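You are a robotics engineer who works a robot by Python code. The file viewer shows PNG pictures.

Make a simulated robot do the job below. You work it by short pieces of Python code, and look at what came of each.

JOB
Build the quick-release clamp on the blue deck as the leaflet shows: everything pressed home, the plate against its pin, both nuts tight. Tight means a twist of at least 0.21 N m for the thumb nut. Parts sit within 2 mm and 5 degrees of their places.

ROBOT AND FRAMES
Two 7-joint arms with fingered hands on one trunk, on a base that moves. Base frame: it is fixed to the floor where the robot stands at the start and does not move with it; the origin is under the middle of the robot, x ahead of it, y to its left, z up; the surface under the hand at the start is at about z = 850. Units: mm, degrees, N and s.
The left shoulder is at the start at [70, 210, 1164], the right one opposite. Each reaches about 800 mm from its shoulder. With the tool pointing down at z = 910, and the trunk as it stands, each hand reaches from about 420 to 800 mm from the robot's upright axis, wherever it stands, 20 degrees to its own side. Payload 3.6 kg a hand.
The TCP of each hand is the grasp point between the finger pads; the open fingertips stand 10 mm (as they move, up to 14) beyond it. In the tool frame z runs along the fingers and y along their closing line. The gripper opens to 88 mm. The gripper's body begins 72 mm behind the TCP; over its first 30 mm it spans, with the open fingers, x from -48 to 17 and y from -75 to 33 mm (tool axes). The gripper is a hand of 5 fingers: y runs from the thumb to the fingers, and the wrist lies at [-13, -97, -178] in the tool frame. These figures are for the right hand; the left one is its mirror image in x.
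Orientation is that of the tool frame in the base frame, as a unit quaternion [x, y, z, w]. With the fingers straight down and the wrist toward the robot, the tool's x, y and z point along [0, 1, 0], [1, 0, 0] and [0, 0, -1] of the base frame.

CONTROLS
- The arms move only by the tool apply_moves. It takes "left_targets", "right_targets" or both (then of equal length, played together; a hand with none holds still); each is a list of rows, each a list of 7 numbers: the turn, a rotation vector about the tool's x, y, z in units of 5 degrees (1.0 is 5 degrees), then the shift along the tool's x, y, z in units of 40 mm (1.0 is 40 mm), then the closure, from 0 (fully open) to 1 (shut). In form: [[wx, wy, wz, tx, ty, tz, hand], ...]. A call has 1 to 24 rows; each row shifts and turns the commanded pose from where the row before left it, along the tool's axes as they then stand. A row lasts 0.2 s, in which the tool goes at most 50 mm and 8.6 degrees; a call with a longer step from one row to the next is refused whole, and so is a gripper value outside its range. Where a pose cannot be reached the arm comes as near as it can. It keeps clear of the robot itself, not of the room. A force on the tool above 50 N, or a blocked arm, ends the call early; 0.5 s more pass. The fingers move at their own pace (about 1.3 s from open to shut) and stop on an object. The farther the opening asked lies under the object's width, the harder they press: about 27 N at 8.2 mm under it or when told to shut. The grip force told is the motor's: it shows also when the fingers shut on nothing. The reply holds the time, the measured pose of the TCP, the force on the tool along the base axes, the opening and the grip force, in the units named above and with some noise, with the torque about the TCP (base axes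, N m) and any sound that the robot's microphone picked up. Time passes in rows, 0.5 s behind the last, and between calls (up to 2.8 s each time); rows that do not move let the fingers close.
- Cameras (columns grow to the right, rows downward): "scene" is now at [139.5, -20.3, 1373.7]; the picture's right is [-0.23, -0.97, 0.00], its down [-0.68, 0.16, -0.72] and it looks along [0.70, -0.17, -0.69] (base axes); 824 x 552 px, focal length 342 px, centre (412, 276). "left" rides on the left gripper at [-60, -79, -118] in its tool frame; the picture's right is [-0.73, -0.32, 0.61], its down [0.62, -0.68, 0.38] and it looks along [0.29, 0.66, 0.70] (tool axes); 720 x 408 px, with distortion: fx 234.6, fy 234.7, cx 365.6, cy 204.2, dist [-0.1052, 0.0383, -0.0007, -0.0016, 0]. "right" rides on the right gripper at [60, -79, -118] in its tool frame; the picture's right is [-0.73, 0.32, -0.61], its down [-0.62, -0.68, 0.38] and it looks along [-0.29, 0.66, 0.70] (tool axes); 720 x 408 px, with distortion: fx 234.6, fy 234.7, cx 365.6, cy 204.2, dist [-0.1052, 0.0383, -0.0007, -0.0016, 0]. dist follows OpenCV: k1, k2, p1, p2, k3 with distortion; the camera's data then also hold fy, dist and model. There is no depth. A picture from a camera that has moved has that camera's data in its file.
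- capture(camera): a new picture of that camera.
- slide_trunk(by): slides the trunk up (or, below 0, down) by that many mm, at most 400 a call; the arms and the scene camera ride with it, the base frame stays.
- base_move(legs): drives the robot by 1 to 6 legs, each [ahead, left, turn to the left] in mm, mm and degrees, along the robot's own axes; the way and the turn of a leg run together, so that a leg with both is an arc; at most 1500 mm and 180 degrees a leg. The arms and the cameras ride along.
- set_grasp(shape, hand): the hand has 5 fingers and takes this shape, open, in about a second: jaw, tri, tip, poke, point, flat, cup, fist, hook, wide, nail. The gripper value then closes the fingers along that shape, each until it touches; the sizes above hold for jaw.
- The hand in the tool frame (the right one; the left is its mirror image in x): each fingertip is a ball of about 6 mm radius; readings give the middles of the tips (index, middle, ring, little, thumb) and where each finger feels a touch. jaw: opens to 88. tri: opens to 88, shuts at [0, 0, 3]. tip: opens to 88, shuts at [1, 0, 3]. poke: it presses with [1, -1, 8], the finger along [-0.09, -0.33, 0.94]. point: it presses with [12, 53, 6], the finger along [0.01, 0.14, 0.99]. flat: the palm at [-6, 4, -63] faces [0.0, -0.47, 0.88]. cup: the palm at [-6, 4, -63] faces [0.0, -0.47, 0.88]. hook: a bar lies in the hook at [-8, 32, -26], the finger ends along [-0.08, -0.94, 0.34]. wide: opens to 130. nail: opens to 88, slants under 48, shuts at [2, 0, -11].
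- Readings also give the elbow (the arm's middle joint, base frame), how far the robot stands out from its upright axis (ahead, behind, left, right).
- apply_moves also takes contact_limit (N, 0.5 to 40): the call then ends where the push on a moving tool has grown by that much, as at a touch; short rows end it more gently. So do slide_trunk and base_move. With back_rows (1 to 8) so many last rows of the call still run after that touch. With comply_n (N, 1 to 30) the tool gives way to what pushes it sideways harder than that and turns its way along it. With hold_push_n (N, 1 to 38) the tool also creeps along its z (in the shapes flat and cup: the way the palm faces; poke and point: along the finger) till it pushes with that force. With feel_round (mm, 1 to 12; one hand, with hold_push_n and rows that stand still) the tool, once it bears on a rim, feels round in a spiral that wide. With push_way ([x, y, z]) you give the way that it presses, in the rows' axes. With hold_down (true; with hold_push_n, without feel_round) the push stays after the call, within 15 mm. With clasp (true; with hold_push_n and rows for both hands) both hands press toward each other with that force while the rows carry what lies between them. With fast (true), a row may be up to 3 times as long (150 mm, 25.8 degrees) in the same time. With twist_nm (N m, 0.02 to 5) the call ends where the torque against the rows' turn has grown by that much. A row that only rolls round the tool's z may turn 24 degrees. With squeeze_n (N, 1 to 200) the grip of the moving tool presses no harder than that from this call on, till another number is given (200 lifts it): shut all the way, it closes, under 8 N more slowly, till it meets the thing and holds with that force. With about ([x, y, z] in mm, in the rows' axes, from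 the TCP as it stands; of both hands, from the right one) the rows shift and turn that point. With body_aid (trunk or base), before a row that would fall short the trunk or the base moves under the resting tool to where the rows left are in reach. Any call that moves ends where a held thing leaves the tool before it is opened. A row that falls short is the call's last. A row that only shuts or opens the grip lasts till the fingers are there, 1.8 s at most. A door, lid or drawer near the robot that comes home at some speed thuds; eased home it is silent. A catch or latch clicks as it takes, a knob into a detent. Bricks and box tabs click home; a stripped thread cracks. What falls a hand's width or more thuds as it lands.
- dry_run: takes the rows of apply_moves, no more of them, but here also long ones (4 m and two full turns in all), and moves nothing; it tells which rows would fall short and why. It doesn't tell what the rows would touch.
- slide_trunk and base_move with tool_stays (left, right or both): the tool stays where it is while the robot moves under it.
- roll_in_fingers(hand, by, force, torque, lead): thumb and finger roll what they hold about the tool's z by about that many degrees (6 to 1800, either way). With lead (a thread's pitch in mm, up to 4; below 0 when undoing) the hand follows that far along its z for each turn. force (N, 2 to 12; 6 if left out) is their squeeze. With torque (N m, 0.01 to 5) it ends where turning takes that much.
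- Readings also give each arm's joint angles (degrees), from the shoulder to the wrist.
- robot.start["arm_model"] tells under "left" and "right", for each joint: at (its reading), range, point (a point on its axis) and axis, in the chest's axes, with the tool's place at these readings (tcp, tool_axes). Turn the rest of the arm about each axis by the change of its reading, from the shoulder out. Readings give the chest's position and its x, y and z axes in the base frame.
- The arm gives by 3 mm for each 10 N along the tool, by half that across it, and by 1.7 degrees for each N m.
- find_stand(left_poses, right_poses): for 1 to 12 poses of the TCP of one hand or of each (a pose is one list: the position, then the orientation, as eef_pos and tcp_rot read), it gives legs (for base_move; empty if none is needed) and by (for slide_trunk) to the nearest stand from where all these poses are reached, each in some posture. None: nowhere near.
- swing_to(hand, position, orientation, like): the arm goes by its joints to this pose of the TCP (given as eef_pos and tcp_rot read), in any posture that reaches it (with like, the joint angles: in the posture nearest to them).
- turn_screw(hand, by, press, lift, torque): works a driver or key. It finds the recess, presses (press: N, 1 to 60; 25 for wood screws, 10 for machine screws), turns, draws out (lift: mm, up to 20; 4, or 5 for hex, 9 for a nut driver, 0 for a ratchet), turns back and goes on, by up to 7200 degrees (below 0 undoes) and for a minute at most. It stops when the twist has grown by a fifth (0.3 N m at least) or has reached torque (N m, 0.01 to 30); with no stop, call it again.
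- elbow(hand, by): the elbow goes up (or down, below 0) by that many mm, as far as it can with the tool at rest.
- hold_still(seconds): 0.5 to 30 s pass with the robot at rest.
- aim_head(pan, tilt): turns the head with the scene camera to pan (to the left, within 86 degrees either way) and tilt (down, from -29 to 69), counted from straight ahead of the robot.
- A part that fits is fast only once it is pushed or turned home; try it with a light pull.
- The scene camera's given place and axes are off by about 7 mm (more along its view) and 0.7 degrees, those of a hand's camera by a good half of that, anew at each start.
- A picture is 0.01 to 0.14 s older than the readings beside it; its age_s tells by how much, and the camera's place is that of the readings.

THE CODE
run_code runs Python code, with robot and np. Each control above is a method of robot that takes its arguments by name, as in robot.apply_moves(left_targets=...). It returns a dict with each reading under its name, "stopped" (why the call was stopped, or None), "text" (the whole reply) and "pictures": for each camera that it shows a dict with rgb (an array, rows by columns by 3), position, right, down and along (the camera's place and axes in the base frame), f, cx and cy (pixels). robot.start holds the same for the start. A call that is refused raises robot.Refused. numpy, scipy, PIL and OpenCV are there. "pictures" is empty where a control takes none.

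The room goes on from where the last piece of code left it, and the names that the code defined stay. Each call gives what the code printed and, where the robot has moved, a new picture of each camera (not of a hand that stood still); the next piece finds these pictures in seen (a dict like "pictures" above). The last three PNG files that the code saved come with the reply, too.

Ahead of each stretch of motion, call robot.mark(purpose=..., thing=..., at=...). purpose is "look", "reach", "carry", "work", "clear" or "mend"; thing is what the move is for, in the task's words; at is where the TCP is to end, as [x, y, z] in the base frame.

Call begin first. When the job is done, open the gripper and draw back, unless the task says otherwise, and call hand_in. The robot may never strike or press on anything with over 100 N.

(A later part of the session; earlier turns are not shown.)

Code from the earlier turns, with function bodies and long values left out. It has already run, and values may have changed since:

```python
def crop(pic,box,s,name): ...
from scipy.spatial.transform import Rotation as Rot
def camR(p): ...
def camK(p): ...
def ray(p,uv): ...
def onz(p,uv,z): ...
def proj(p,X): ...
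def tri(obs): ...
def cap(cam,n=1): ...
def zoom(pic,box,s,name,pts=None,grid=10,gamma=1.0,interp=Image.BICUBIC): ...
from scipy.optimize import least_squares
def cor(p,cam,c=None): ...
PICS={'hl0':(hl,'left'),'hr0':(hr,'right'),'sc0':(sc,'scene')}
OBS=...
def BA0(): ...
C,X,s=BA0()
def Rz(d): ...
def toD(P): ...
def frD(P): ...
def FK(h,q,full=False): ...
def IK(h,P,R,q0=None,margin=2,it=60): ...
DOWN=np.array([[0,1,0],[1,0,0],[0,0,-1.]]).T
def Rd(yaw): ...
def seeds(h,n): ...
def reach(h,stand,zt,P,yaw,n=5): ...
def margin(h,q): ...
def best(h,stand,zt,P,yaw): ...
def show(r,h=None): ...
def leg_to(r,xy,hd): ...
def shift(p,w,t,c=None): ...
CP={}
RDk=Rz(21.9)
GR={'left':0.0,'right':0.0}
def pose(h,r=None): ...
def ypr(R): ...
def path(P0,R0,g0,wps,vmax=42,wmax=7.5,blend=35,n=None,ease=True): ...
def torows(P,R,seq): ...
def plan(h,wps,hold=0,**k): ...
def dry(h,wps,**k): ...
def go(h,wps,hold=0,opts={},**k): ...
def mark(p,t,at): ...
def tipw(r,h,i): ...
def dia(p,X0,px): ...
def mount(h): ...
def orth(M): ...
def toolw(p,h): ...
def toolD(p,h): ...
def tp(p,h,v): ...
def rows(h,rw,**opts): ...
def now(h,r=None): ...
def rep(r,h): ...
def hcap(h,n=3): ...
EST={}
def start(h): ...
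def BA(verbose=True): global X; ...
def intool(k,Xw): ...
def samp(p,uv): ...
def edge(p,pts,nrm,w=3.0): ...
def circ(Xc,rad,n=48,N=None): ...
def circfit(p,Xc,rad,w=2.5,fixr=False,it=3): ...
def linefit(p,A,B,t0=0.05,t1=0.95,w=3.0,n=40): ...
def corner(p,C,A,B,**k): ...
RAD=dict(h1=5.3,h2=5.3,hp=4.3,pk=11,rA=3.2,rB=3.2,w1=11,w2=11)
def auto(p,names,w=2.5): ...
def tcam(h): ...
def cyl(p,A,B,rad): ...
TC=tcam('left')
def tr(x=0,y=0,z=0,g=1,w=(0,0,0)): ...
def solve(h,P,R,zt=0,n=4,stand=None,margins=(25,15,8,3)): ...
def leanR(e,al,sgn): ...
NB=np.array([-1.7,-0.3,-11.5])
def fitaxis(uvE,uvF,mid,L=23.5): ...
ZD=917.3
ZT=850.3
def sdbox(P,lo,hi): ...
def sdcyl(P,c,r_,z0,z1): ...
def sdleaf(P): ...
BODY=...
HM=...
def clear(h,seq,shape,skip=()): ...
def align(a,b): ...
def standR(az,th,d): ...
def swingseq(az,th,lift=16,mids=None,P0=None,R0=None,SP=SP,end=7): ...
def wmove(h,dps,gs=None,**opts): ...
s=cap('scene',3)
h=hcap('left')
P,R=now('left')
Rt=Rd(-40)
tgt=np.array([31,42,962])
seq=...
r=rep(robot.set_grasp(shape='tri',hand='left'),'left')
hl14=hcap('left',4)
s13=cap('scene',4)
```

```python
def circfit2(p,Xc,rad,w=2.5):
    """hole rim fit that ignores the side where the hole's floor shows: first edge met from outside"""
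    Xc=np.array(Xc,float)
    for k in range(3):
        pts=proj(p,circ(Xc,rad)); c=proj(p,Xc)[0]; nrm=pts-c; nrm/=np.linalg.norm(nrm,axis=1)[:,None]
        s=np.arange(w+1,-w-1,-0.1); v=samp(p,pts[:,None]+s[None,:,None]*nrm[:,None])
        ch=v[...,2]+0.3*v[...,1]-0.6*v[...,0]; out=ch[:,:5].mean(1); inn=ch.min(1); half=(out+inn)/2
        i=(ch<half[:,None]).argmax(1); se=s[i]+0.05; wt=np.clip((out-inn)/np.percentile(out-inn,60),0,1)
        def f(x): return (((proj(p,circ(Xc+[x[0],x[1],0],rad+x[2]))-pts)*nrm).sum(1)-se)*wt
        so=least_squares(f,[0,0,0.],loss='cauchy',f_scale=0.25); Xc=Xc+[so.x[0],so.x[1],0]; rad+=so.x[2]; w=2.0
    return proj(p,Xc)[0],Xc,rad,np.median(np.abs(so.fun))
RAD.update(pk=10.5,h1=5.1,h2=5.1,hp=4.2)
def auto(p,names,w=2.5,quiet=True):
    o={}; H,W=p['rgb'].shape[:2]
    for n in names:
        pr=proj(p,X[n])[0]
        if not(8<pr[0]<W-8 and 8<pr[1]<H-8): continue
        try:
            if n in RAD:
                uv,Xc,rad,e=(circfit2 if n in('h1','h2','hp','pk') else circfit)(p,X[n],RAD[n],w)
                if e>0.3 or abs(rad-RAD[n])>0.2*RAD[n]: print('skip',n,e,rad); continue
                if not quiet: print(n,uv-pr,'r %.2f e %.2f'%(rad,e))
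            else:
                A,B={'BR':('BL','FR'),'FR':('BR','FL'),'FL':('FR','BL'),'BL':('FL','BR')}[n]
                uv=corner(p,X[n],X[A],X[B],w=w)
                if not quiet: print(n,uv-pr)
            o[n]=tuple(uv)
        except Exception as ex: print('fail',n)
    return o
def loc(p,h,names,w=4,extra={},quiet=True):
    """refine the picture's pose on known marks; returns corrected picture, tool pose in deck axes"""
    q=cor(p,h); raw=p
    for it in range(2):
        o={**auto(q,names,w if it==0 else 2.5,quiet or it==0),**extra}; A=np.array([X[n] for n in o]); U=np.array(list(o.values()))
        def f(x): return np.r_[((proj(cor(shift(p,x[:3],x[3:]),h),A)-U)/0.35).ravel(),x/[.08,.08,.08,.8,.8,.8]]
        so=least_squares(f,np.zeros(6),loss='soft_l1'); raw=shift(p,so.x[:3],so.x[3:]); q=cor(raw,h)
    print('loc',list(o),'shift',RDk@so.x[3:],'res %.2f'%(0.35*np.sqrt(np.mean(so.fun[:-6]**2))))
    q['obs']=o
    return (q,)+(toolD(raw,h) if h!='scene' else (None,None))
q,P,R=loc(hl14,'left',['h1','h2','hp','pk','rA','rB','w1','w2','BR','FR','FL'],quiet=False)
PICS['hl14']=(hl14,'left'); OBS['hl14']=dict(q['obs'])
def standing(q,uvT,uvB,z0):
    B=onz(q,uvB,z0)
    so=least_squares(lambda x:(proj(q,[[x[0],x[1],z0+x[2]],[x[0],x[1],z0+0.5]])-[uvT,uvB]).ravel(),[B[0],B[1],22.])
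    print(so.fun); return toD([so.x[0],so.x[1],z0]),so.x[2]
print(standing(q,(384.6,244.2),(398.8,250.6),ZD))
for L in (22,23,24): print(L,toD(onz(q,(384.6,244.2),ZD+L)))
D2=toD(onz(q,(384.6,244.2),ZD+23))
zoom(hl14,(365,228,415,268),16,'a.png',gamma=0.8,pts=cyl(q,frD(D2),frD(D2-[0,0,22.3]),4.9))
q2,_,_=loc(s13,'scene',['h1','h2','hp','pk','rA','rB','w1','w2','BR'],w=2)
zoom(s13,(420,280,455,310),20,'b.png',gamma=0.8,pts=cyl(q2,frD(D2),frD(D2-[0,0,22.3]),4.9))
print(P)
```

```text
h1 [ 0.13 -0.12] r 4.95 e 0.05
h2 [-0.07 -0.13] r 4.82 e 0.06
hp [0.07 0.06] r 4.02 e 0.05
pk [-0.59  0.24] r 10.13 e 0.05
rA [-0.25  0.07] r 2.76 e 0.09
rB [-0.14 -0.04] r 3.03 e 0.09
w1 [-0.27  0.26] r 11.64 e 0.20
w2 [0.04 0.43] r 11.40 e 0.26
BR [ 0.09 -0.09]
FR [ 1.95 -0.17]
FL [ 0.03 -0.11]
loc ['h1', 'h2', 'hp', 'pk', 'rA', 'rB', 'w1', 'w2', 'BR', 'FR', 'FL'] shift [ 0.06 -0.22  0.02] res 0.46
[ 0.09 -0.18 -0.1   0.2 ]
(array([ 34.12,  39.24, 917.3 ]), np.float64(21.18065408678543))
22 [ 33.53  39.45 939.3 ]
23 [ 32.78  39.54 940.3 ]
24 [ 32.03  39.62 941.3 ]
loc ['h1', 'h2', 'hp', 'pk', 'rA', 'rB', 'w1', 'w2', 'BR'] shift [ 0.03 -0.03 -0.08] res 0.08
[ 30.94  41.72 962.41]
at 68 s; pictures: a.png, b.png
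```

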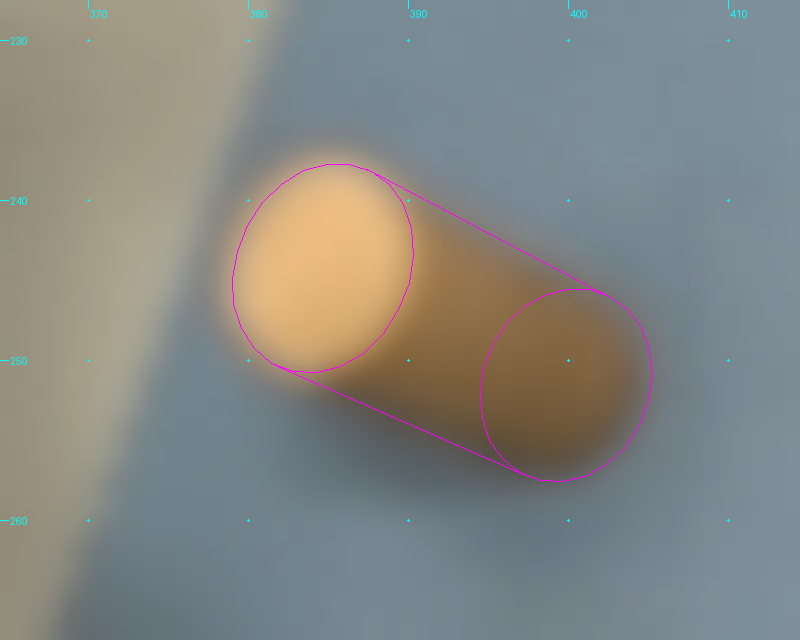

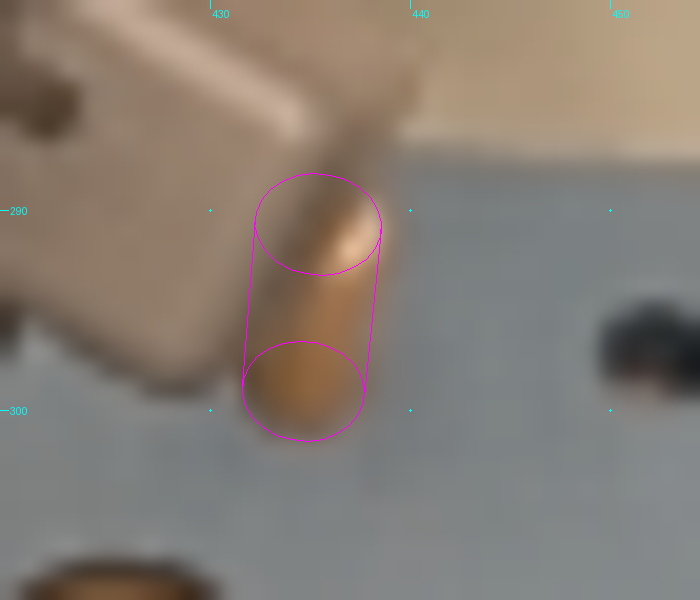

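```python
D2=np.array([33.2,39.5,ZD+22.4]); Rt=Rd(-40)
tgt=D2-Rt@np.array([0.4,1.3,-3.0]); print(tgt)
mark('reach','dowel',tgt)
EST['left']=(P,R)
r=go('left',[(tgt+[0,0,12],Rt,0.6),(tgt,Rt,0.74)],vmax=6,blend=4,hold=2); print(r['left_fingertips'])
h=hcap('left',4); q,P,R=loc(h,'left',['h1','h2','hp','pk','rA','rB','w1','w2','BR','FL'])
print(P,'dowel top in tool',R.T@(D2-P))
zoom(h,(325,195,415,290),10,'a.png',gamma=0.7,pts=cyl(q,frD(D2),frD(D2-[0,0,22]),4.9)+list(proj(TC,h['tips'][[0,1,4]])))
```

```text
[ 31.95  40.03 936.7 ]
[left] t=70.8 P [ 32.24  40.58 936.45] ypr [-40.    -0.08  -0.18] (± [-0.05 -0.46  0.95] ) F [-0.3  0.2 -0.9] T [-0.   -0.02 -0.01] gap 20.9 gf 0.1 q [ 108   46 -120  133   48  -54   77] tips [-6.2, 17.6, 3.9] [0.1, -17.7, 2.9]
   left_mean force : [-0.08, -0.4, -0.04]
   right_mean force : [-0.01, 0.0, 0.21]
   left joints allow a turn about the tool's z of : [30.0, -140.0]
[[-6.2, 17.6, 3.9], [7.1, 16.4, 3.6], [20.4, -4.7, -45.1], [30.9, -7.4, -51.7], [0.1, -17.7, 2.9]]
loc ['h1', 'h2', 'hp', 'pk', 'rA', 'rB', 'w1', 'w2', 'BR', 'FL'] shift [-0.76 -0.18 -0.2 ] res 0.21
[ 31.47  40.24 936.25] dowel top in tool [ 0.53  1.8  -3.45]
at 71 s; pictures: scene, left, a.png
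```

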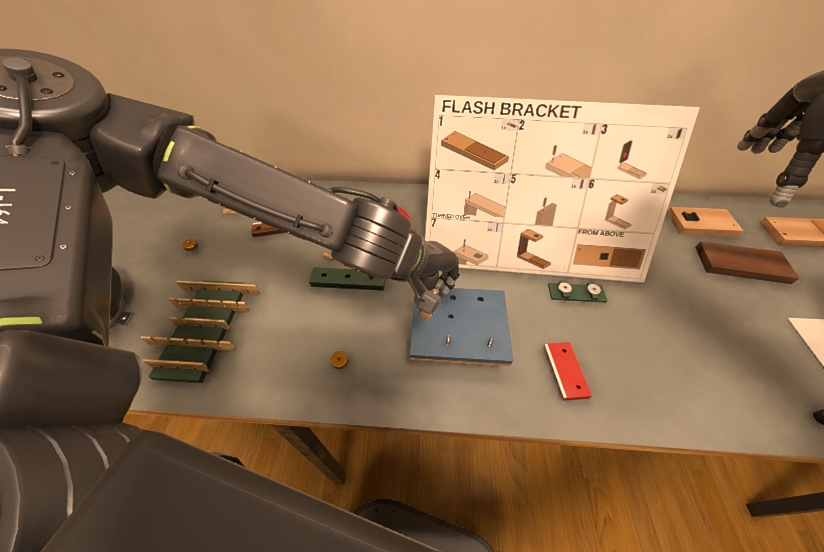

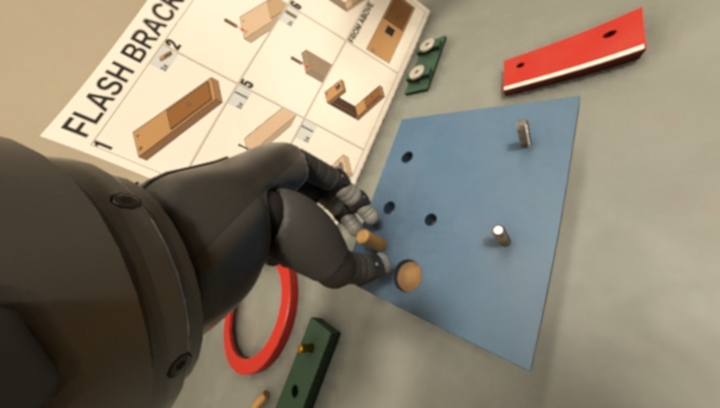

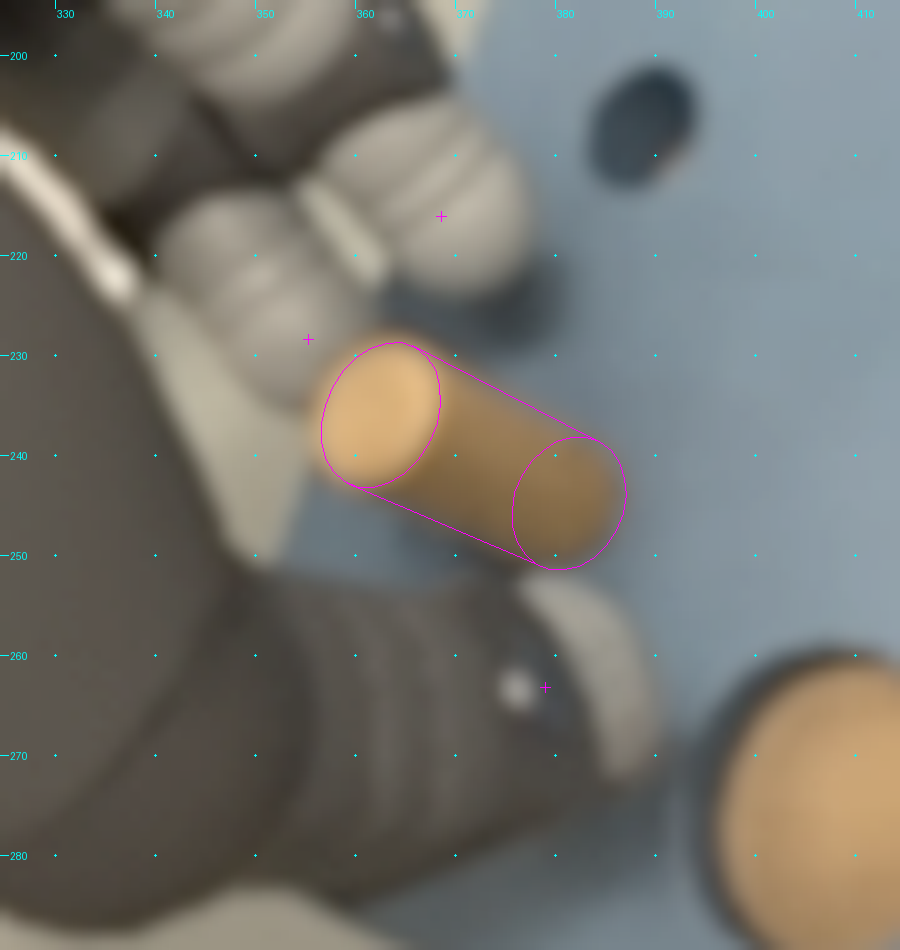

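```python
r=rows('left',[tr(0.2,0.7,0,g=0.78),tr(g=1)],squeeze_n=4); print(r['left_fingertips'])
h=hcap('left',4); q,P,R=loc(h,'left',['h1','h2','hp','pk','rA','rB','w1','w2','BR','FL'])
print(P,'dowel top in tool',R.T@(D2-P))
zoom(h,(335,205,405,275),12,'a.png',gamma=0.7,pts=cyl(q,frD(D2),frD(D2-[0,0,22]),4.9)+list(proj(TC,h['tips'][[0,1,4]])))
```

```text
[left] t=73.2 P [ 33.04  39.29 935.8 ] ypr [-40.01  -0.08  -0.21] (± [-0.05  0.18  0.4 ] ) F [0.35 0.46 0.4 ] T [-0.01 -0.05  0.  ] gap 1.5 gf 4.0 q [ 108   46 -120  133   48  -54   77] tips [-7.7, 6.1, 2.6] [0.0, -7.7, 3.4]
   left_touch : [[-4.6, 4.5, 3.9], [3.9, 4.9, 3.1], None, None, [0.6, -4.5, 3.0]]
   left joints allow a turn about the tool's z of : [30.0, -140.0]
[[-7.7, 6.1, 2.6], [7.4, 7.5, 3.1], [21.3, -5.2, -52.2], [31.1, -5.5, -57.3], [0.0, -7.7, 3.4]]
loc ['h1', 'h2', 'hp', 'pk', 'rA', 'rB', 'w1', 'w2', 'BR', 'FL'] shift [-0.67  1.01  0.52] res 0.25
[ 32.43  40.27 936.36] dowel top in tool [-0.1   1.09 -3.33]
at 73 s; pictures: scene, left, a.png
```

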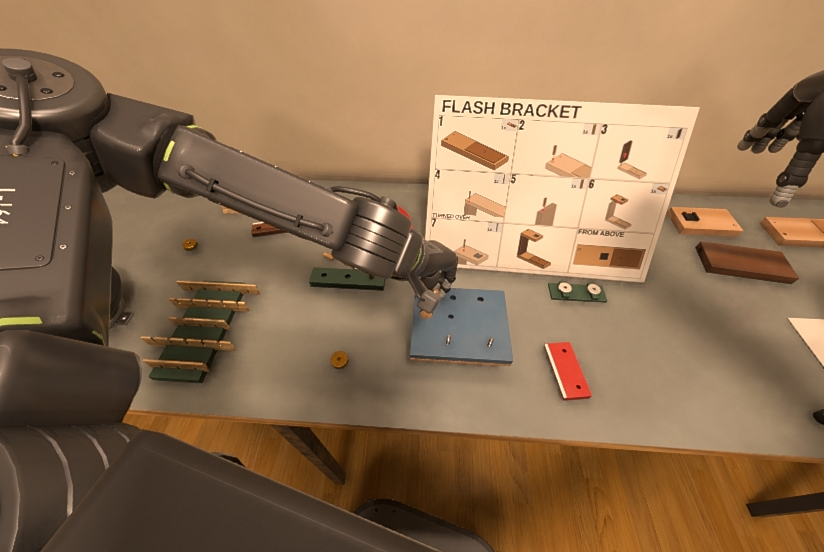

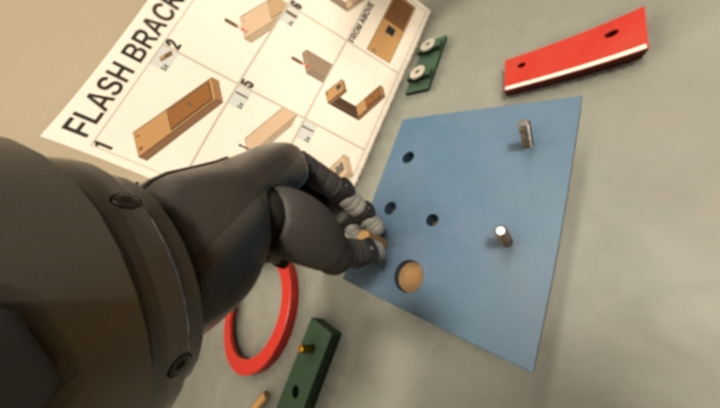

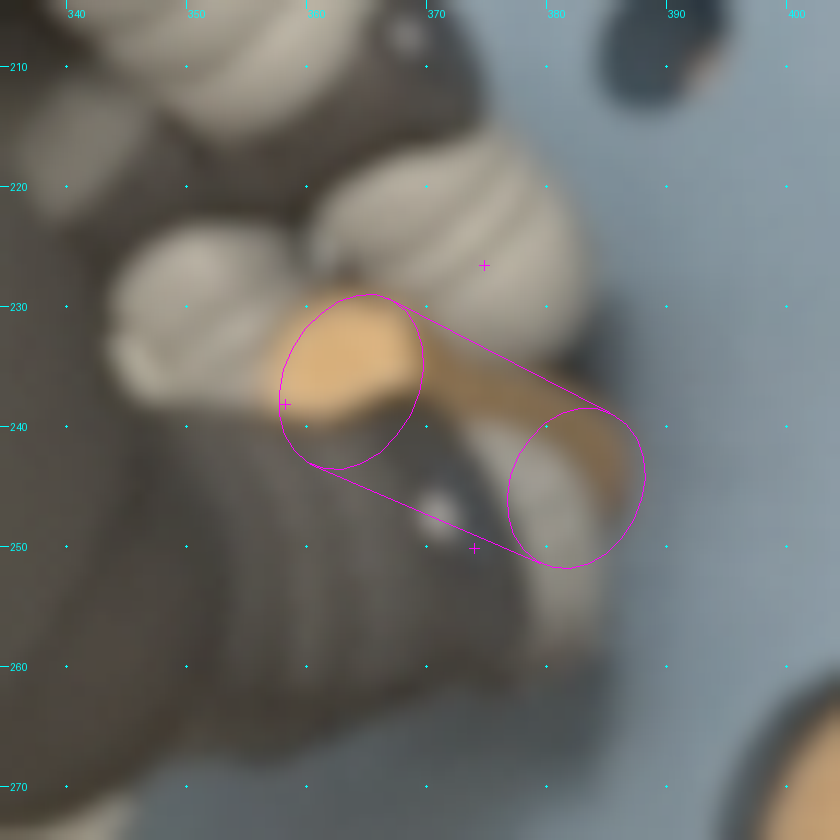

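```python
r=rows('left',[tr(g=1)],squeeze_n=7)
DT=np.array([0.2,1.6,0]); H2=toD(X['h2'])
tgt=np.r_[(H2-Rt@DT)[:2],P[2]+3.5]
mark('carry','dowel',tgt)
EST['left']=(P,R)
r=go('left',[(P+[0,0,9],Rt,1),(tgt+[0,0,5.5],Rt,1),(tgt,Rt,1)],vmax=16,blend=6,hold=1); print(r['left_fingertips'],tgt)
h=hcap('left',5); q,P,R=loc(h,'left',['h1','hp','pk','rA','rB','w1','w2','BR','FR','BL'])
print(P,'hole in tool',R.T@(H2-P))
zoom(h,(345,215,405,265),15,'a.png',gamma=0.7,pts=cyl(TC,[0.2,1.6,-3.3],[0.2,1.6,18.5],4.9)+[proj(q,circ(X['h2'],5.1))])
```

```text
[left] t=73.8 P [ 32.49  40.09 935.44] ypr [-40.01  -0.07  -0.25] (± [-0.4   0.53  0.36] ) F [0.26 0.43 1.1 ] T [-0.01 -0.04  0.01] gap 1.6 gf 7.4 q [ 108   46 -120  133   48  -54   77] tips [-7.7, 6.1, 2.6] [-0.9, -6.8, 1.9]
   left_mean force : [-0.24, -0.26, 0.72]
   left_touch : [[-3.9, 3.7, 2.7], [3.6, 4.5, 4.4], None, None, [0.2, -2.9, 1.7]]
   right_mean force : [-0.03, 0.06, 0.08]
   left joints allow a turn about the tool's z of : [30.0, -140.0]
[left] t=75.6 P [ 38.21 -30.94 939.35] ypr [-40.03   0.41   0.16] (± [-0.25  0.41  1.15] ) F [-0.28 -0.65 -0.3 ] T [-0.    0.01  0.01] gap 1.6 gf 7.3 q [ 106   32 -116  123   52  -56   82] tips [-7.8, 6.1, 3.2] [-0.9, -6.8, 1.9]
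   left_touch : [[-4.2, 4.5, 2.2], [5.1, 5.0, 4.6], None, None, [-0.9, -3.1, 1.8]]
   left joints allow a turn about the tool's z of : [30.0, -130.0]
[[-7.8, 6.1, 3.2], [7.8, 6.8, 4.2], [20.9, -4.2, -54.1], [30.6, -3.4, -58.9], [-0.9, -6.8, 1.9]] [ 37.88 -31.89 939.86]
loc ['h1', 'hp', 'pk', 'rA', 'rB', 'w1', 'w2', 'BR', 'FR', 'BL'] shift [-0.48 -0.22  0.01] res 0.22
[ 37.8  -31.2  939.42] hole in tool [-0.35  2.25 21.9 ]
at 76 s; pictures: scene, left, a.png
```

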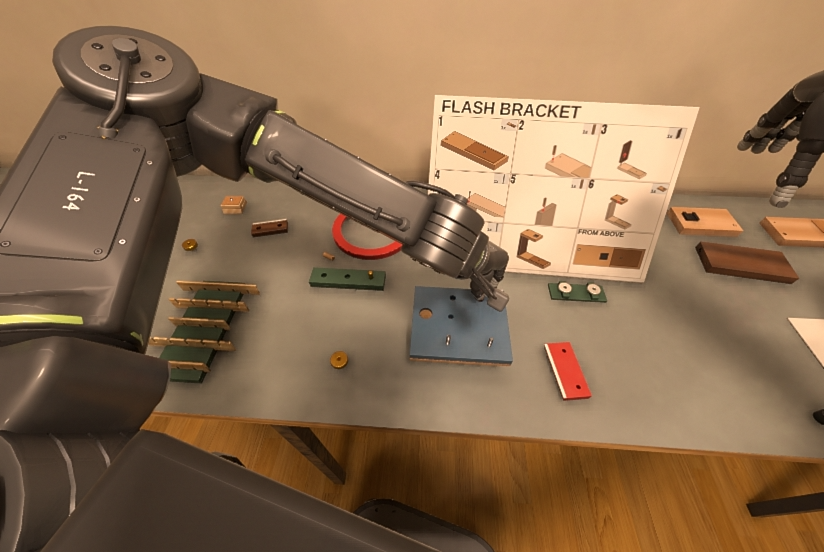

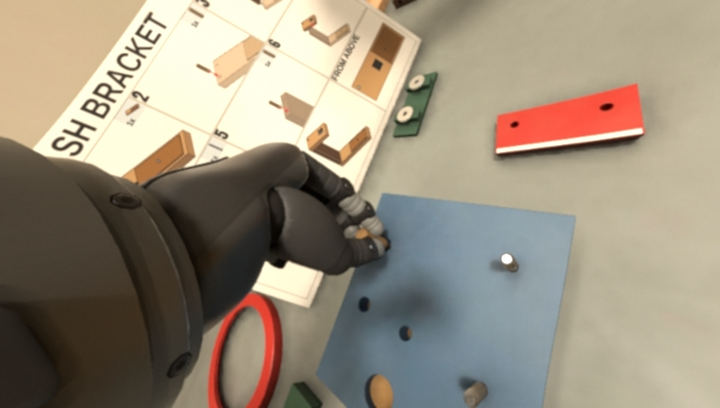

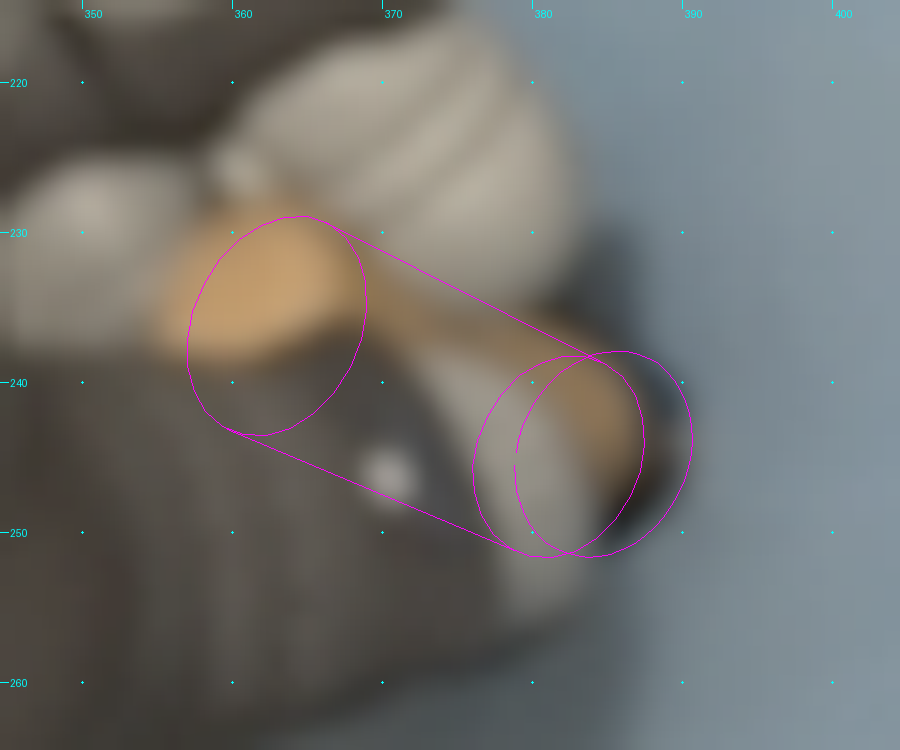

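```python
mark('work','dowel',[37.8,-31.4,929])
P1=P.copy()
r=rows('left',[tr(-0.35,0.1,1.3),tr(z=1.2),tr(z=0.8),tr(z=0.8),tr(z=0.9),tr(z=1),tr(z=1.2),tr(z=1.4),tr(z=1.4),tr(z=1)],contact_limit=2.5)
h=hcap('left',4); q,P,R=loc(h,'left',['h1','hp','pk','rA','rB','w1','w2','BR','FR','BL'])
print(P,'hole in tool',R.T@(H2-P))
zoom(h,(345,215,405,265),15,'a.png',gamma=0.7,pts=cyl(TC,[0.2,1.6,-3.3],[0.2,1.6,18.5],4.9)+[proj(q,circ(X['h2'],5.1))])
```

```text
[left] t=77.6 P [ 37.5  -31.68 934.81] ypr [-40.05   0.33   0.14] (± [-0.03  0.21  0.09] ) F [0.82 0.11 0.  ] T [ 0.03 -0.05  0.02] gap 1.7 gf 7.1 q [ 105   31 -116  123   52  -56   82] tips [-7.8, 6.1, 3.2] [-0.9, -6.8, 1.9]
STOPPED: stopped in row 7 (left hand): the force on the tool changed by as much as was asked; the commanded pose now lies on the row's line, as far along as the tool got
   left_touch : [[-4.2, 5.1, 3.2], [5.3, 5.7, 3.8], None, None, [0.4, -1.9, 1.8]]
   left joints allow a turn about the tool's z of : [30.0, -130.0]
loc ['h1', 'hp', 'pk', 'rA', 'rB', 'w1', 'w2', 'BR', 'FR', 'BL'] shift [-0.16  0.01  0.08] res 0.20
[ 37.41 -31.62 934.94] hole in tool [ 0.24  2.23 17.43]
at 78 s; pictures: scene, left, a.png
```

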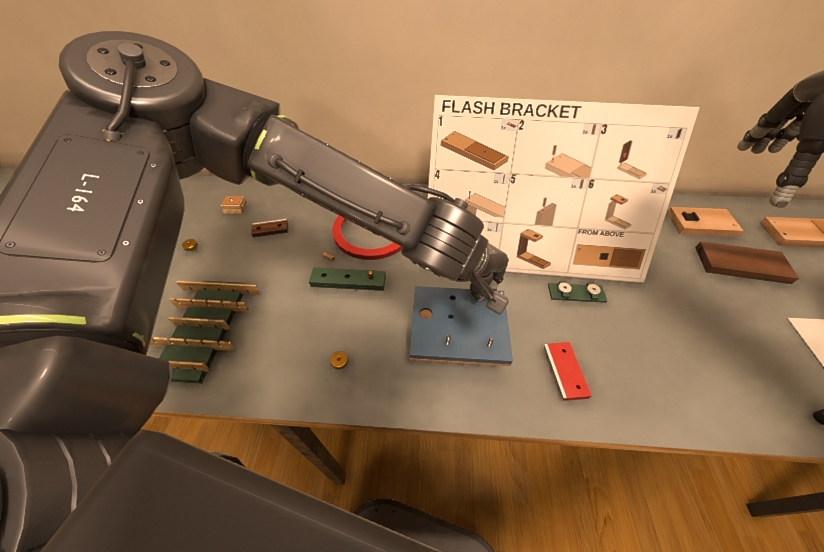

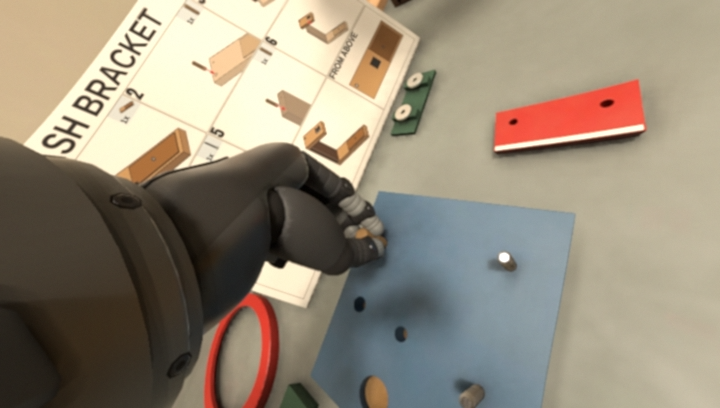

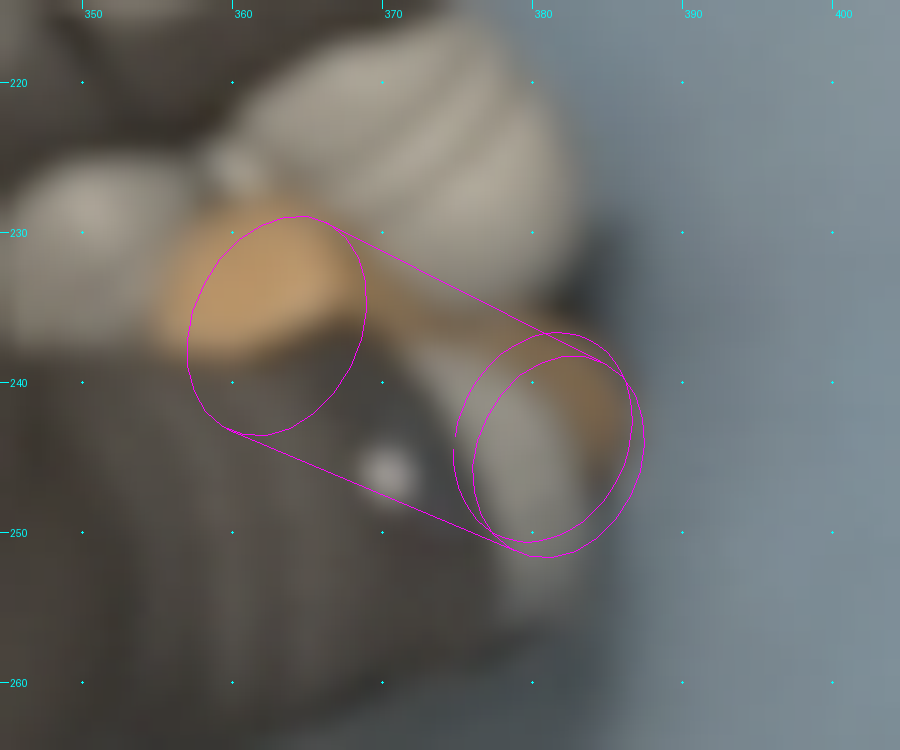

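```python
def spiral(rad,n,g=1):
    pts=[np.zeros(2)]+[rad*np.array([np.cos(a),np.sin(a)]) for a in -0.64+np.arange(n)*2*np.pi/(n-1)]+[np.zeros(2)]
    return [tr(*(pts[i+1]-pts[i]),g=g) for i in range(len(pts)-1)]
r=rows('left',spiral(0.7,7)+[tr(),tr()],hold_push_n=3)
h=hcap('left',4); q,P,R=loc(h,'left',['h1','hp','pk','rA','rB','w1','w2','BR','FR','BL'])
print(P,'hole in tool',R.T@(H2-P))
zoom(h,(345,215,405,265),15,'a.png',gamma=0.7,pts=cyl(TC,[0.2,1.6,-3.3],[0.2,1.6,18.5],4.9)+[proj(q,circ(X['h2'],5.1))])
```

```text
[left] t=79.8 P [ 38.34 -31.55 931.67] ypr [-40.     0.24   0.21] (± [-0.25 -0.65  1.13] ) F [ 1.77 -0.91  3.8 ] T [-0.04 -0.03 -0.02] gap 1.7 gf 6.8 q [ 105   31 -116  123   51  -56   82] tips [-7.8, 6.1, 3.2] [-0.9, -6.8, 1.9]
   left_mean force : [1.19, -0.67, 1.53]
   left_touch : [[-4.5, 5.4, 3.5], [5.3, 5.3, 4.6], None, None, [-0.4, -2.2, 2.3]]
   right_mean force : [0.13, 0.26, -0.26]
   left joints allow a turn about the tool's z of : [30.0, -130.0]
loc ['h1', 'hp', 'pk', 'rA', 'rB', 'w1', 'w2', 'BR', 'FR', 'BL'] shift [-0.36 -0.18  0.36] res 0.21
[ 38.01 -31.81 932.06] hole in tool [ 0.    1.6  14.55]
at 80 s; pictures: scene, a.png
```

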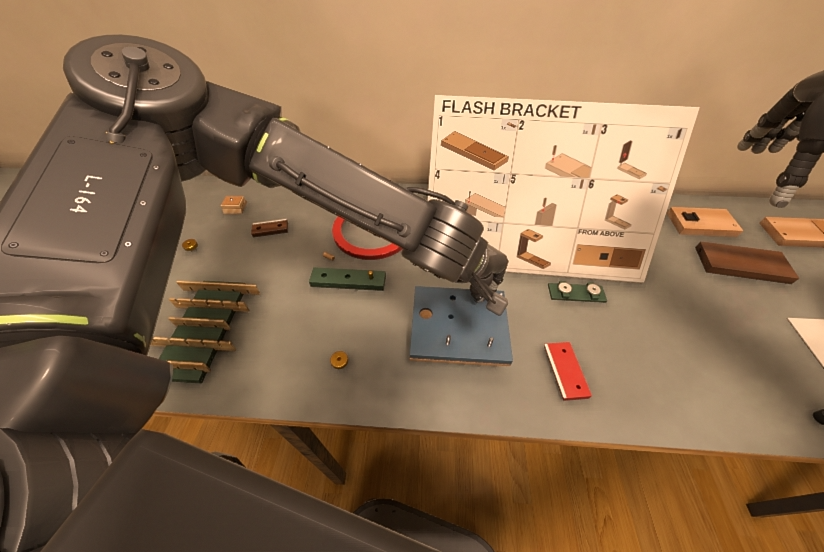

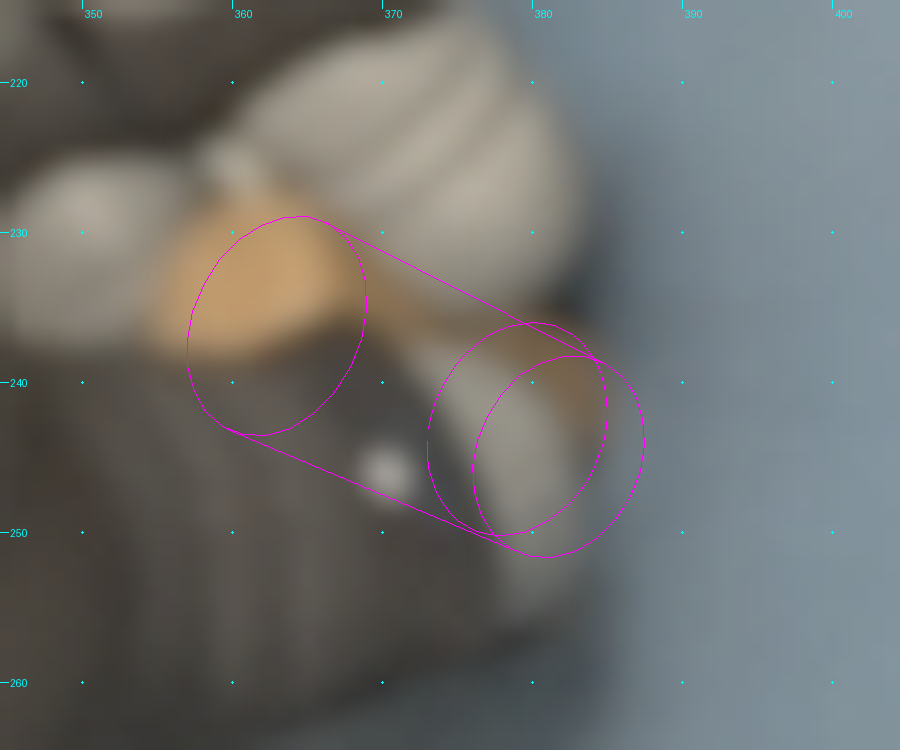

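```python
r=rows('left',[tr(y=0.5),tr(),tr(),tr(),tr(),tr()],hold_push_n=6)
h=hcap('left',4); q,P,R=loc(h,'left',['h1','hp','pk','rA','rB','w1','w2','BR','FR','BL'])
print(P,'hole in tool',R.T@(H2-P))
zoom(h,(345,215,405,265),15,'a.png',gamma=0.7,pts=cyl(TC,[0.2,1.6,-3.3],[0.2,1.6,18.5],4.9)+[proj(q,circ(X['h2'],5.1))])
```

```text
[left] t=81.2 P [ 38.94 -32.7  930.33] ypr [-40.14   0.17   0.13] (± [0.15 0.15 0.57] ) F [1.58 0.1  5.3 ] T [-0.02  0.05 -0.03] gap 1.9 gf 7.1 q [ 104   31 -116  123   50  -56   82] tips [-7.8, 6.1, 3.2] [-0.9, -6.8, 1.9]
   left_mean force : [1.43, -0.06, 3.94]
   left_touch : [[-4.1, 5.9, 3.4], [5.1, 5.1, 4.3], None, None, [-0.5, -2.4, 2.2]]
   right_mean force : [0.11, -0.18, -0.16]
   left joints allow a turn about the tool's z of : [30.0, -130.0]
loc ['h1', 'hp', 'pk', 'rA', 'rB', 'w1', 'w2', 'BR', 'FR', 'BL'] shift [-0.68  0.41 -0.15] res 0.24
[ 38.32 -32.06 930.22] hole in tool [ 0.01  1.18 12.71]
at 81 s; pictures: scene, a.png
```

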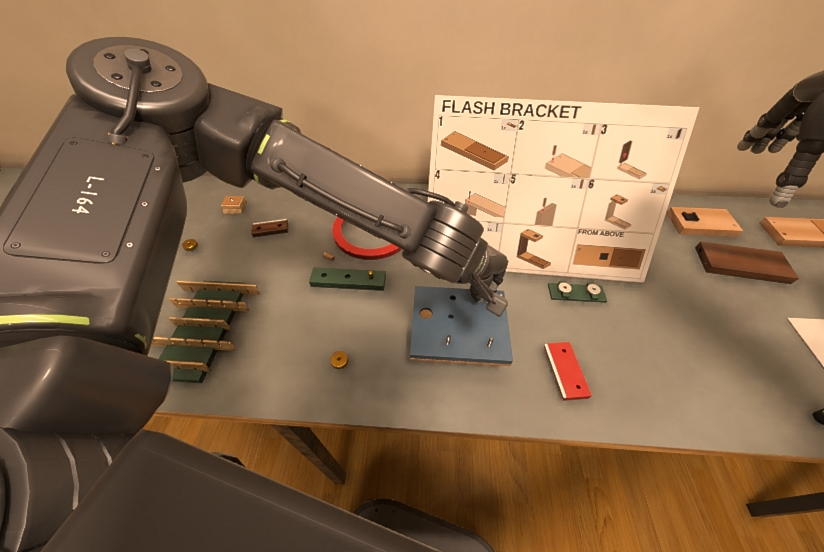

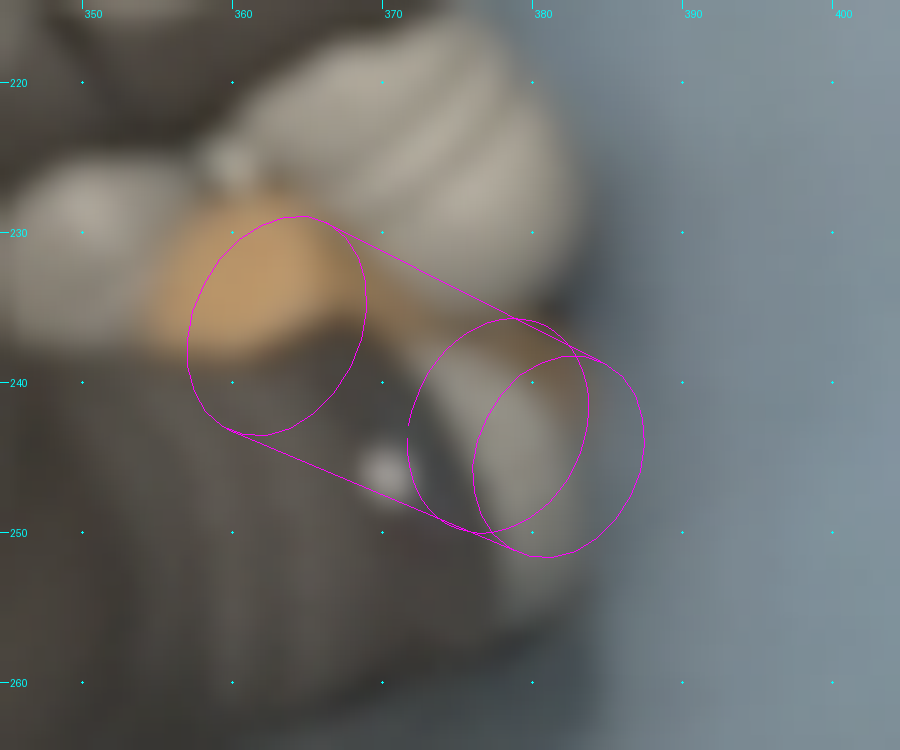

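```python
HM['tri']=BODY+[(23,20,-20,9),(36,18,-28,8),(23,-2,-30,7),(33,-2,-38,7),(37,28,-60,11),(0,-11,2,7),(0,-22,-12,9),(-7,10,3,6),(7,10,3,6),(-7,18,-10,8),(7,18,-10,8),(-6,32,-28,9),(8,32,-28,9)]
A1=np.array([161.9,245.3,855.3]); B1=np.array([171.9,265.9,855.3]); e1=(A1-B1)/np.linalg.norm(A1-B1)
G1=B1+7.5*e1; Rp=Rd(-26); tgt=G1-Rp@NB; tgt[2]=885
mark('clear','dowel',P+[0,0,30])
r=rows('left',[tr(g=0.8),tr(z=-8,g=0.72),tr(z=-16,g=0.6)])
mark('mend','dowel',tgt)
P,R=now('left')
r=go('left',[(P+[0,15,15],None,0.5),([130,200,950],Rp,0.1),(tgt,Rp,0)],vmax=40,blend=30)
r=rep(robot.set_grasp(shape='nail',hand='left'),'left'); GR['left']=0
hl15=hcap('left',4); s14=cap('scene',4)
zoom(hl15,(320,130,540,330),5,'a.png',gamma=0.8,pts=list(proj(cor(hl15,'left'),list(X.values())))+cyl(cor(hl15,'left'),frD(A1),frD(B1),4.8))
zoom(s14,(440,270,510,330),12,'b.png',gamma=0.8)
```

```text
[left] t=83.0 P [ 38.46 -33.   952.25] ypr [-39.97   0.35   0.08] (± [-0.24 -0.33  0.15] ) F [ 0.11  0.26 -1.2 ] T [-0.01 -0.02  0.  ] gap 33.4 gf 0.0 q [ 107   32 -115  123   55  -57   80] tips [-6.8, 23.1, 4.5] [0.0, -24.3, 3.4]
   left joints allow a turn about the tool's z of : [30.0, -130.0]
[left] t=86.1 P [170.82 261.23 884.79] ypr [-26.18  -0.22   0.19] (± [-0.82 -0.38  1.41] ) F [ 0.5  -0.98  0.4 ] T [-0.   -0.02  0.02] gap 80.8 gf 0.1 q [ 102   74 -123  108   64  -36   36] tips [-7.8, 48.5, 1.7] [0.6, -50.3, 1.3]
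   left joints allow a turn about the tool's z of : [10.0, -120.0]
[left] t=87.9 P [170.85 261.18 884.8 ] ypr [-26.18  -0.23   0.19] (± [-0.81 -0.42  1.4 ] ) F [-0.06 -0.13 -0.7 ] T [ 0.01 -0.04 -0.03] gap 88.0 gf 0.1 q [ 102   74 -123  108   64  -36   36] tips [-1.0, 49.7, 2.3] [0.6, -50.3, 1.3]
at 88 s; pictures: scene, left, a.png, b.png
```

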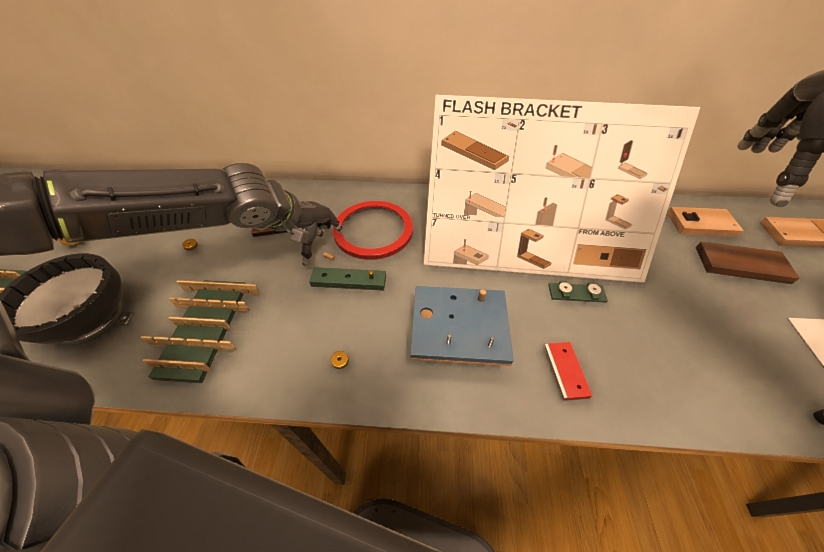

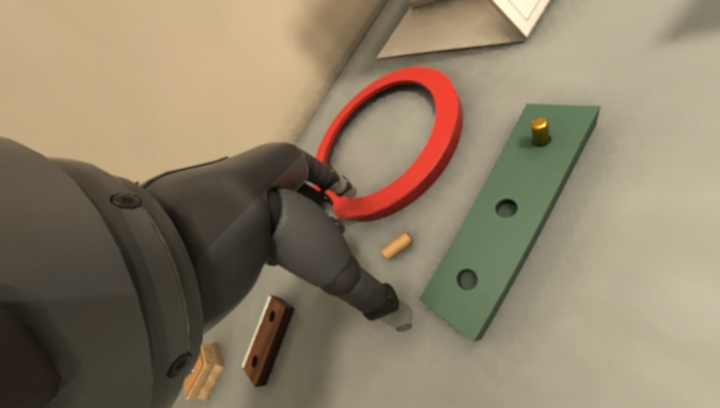

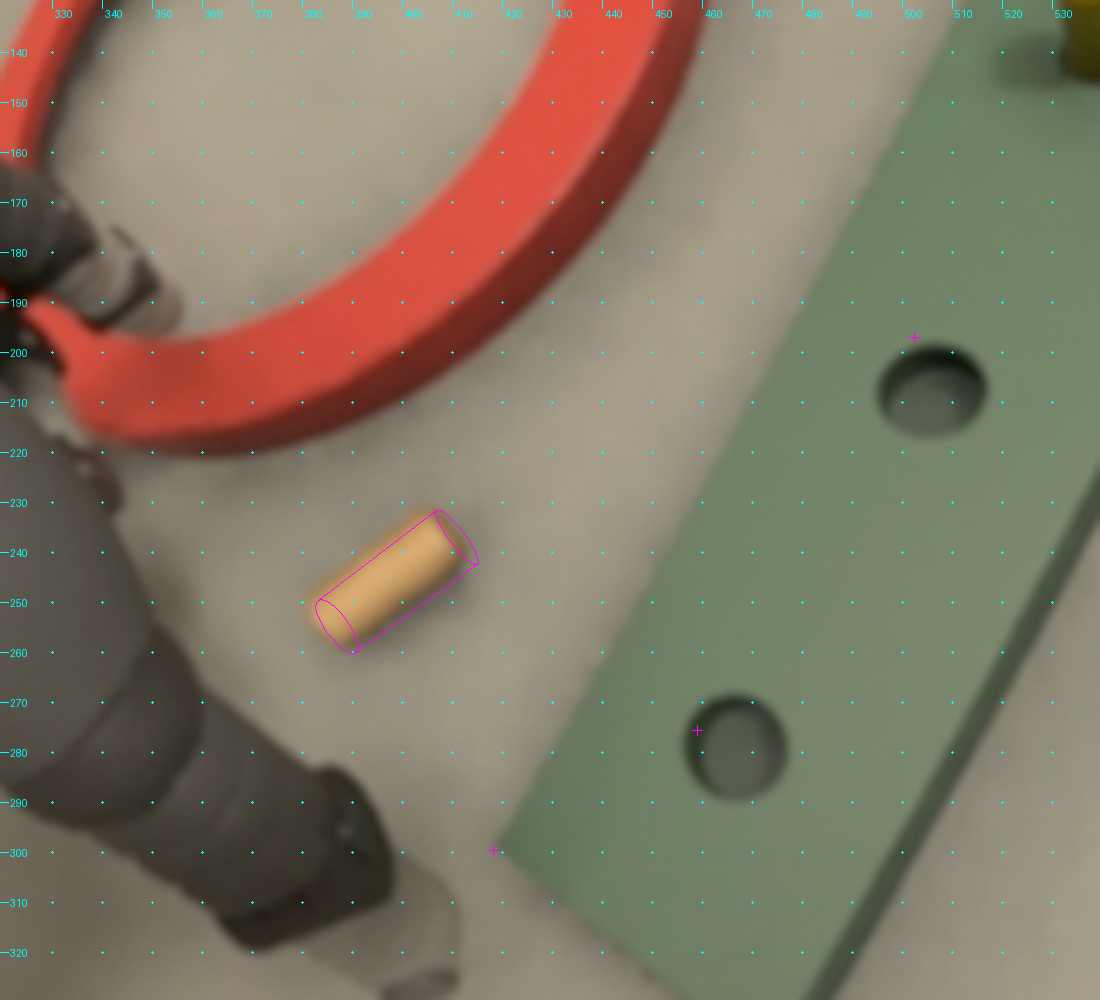

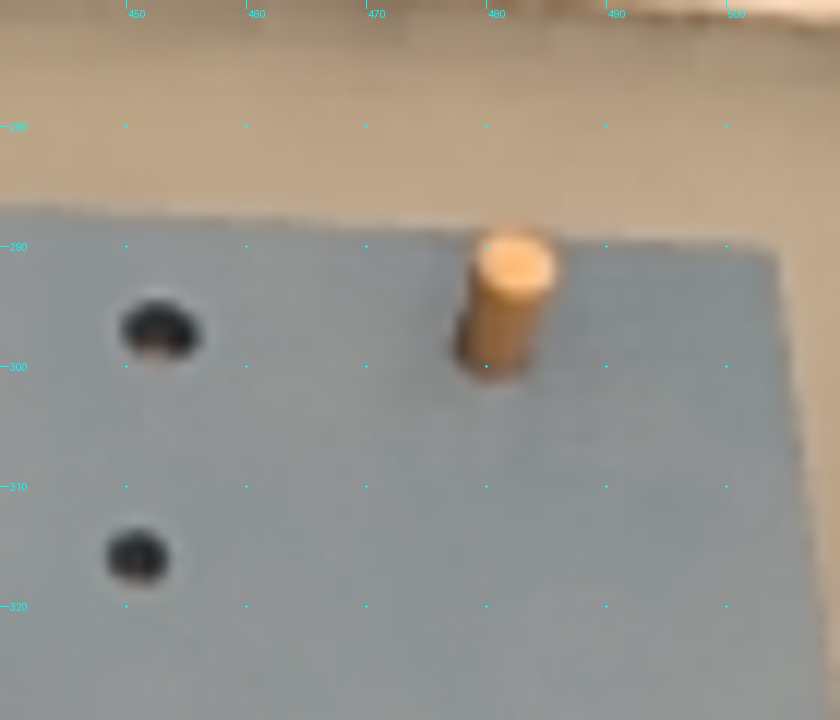

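```python
CN={'BR':('BL','FR'),'FR':('BR','FL'),'FL':('FR','BL'),'BL':('FL','BR'),'kBL':('kFL','kBR'),'kBR':('kBL','kFR'),'kFR':('kBR','kFL'),'kFL':('kFR','kBL')}
q=cor(hl15,'left'); ex={n:tuple(corner(q,X[n],X[CN[n][0]],X[CN[n][1]],w=2.5,t1=0.7)) for n in ('kBL','kBR')}
print(ex,proj(q,[X['kBL'],X['kBR']]))
q,P,R=loc(hl15,'left',[],extra=ex); print(P)
A1=toD(onz(q,(409.2,237.2),ZT+5)); B1=toD(onz(q,(386,254.2),ZT+5)); print(A1,B1,np.linalg.norm(A1-B1),np.degrees(np.arctan2(*(B1-A1)[:2])))
# thumb knuckle from the earlier leaning view
Pk=np.array([48.49,-19.41,947.27]); Rk=Rot.from_euler('ZYX',[-30.25,-0.21,-44.92],degrees=True).as_matrix()@DOWN
sk=dict(CP['s11']); sk['position']=Rk.T@(toD(sk['position'])-Pk)
for k_ in ('right','down','along'): sk[k_]=Rk.T@RDk@CP['s11'][k_]
print('knuckle disc',tri([(TC,(380,279)),(sk,(458.3,291))]),'tip',tri([(TC,(367.5,254)),(sk,(464.3,284.7))]),'mcp',tri([(TC,(338,280)),(sk,(443.5,278))]))
print('ring',[toD(onz(q,uv,ZT)) for uv in [(360,221),(385,217),(410,203)]],[toD(onz(q,uv,ZT+12)) for uv in [(360,216.5),(385,210),(410,194)]])
q2,_,_=loc(s14,'scene',['h1','hp','pk','rA','rB','w1','w2','BR'],w=2)
for z in (12,14,16): print(z,toD(onz(q2,(482.3,291.6),ZD+z)))
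zoom(s14,(305,235,365,285),14,'a.png',gamma=0.8,pts=cyl(q2,frD(A1),frD(B1),4.8))
```

```text
{'kBL': (np.float64(418.1113694571783), np.float64(298.728035412558)), 'kBR': (np.float64(525.9685577183291), np.float64(103.09764968972972))} [[418.18 299.55]
 [526.49 103.97]]
loc ['kBL', 'kBR'] shift [-0.29  0.35 -0.2 ] res 0.10
[170.55 261.54 884.6 ]
[162.6  246.48 855.3 ] [172.46 266.3  855.3 ] 22.140226632198946 26.448026177612427
knuckle disc (array([ -6.58, -37.1 , -17.45]), [array([-0.2,  1.9]), array([ 0.5, -0.4])]) tip (array([ -3.81, -19.  , -14.34]), [array([0. , 1.2]), array([ 0.3, -0.3])]) mcp (array([ -5.52, -43.18, -48.75]), [array([-0.7,  4.2]), array([ 0.9, -0.7])])
ring [array([219.07, 256.77, 850.3 ]), array([196.16, 242.41, 850.3 ]), array([181.23, 222.92, 850.3 ])] [array([209.82, 252.77, 862.3 ]), array([189.64, 237.97, 862.3 ]), array([176.47, 218.63, 862.3 ])]
loc ['h1', 'hp', 'pk', 'rA', 'rB', 'w1', 'w2', 'BR'] shift [ 0.04 -0.07 -0.15] res 0.09
12 [ 44.69 -34.23 929.3 ]
14 [ 43.18 -33.83 931.3 ]
16 [ 41.66 -33.44 933.3 ]
at 88 s; pictures: a.png
```

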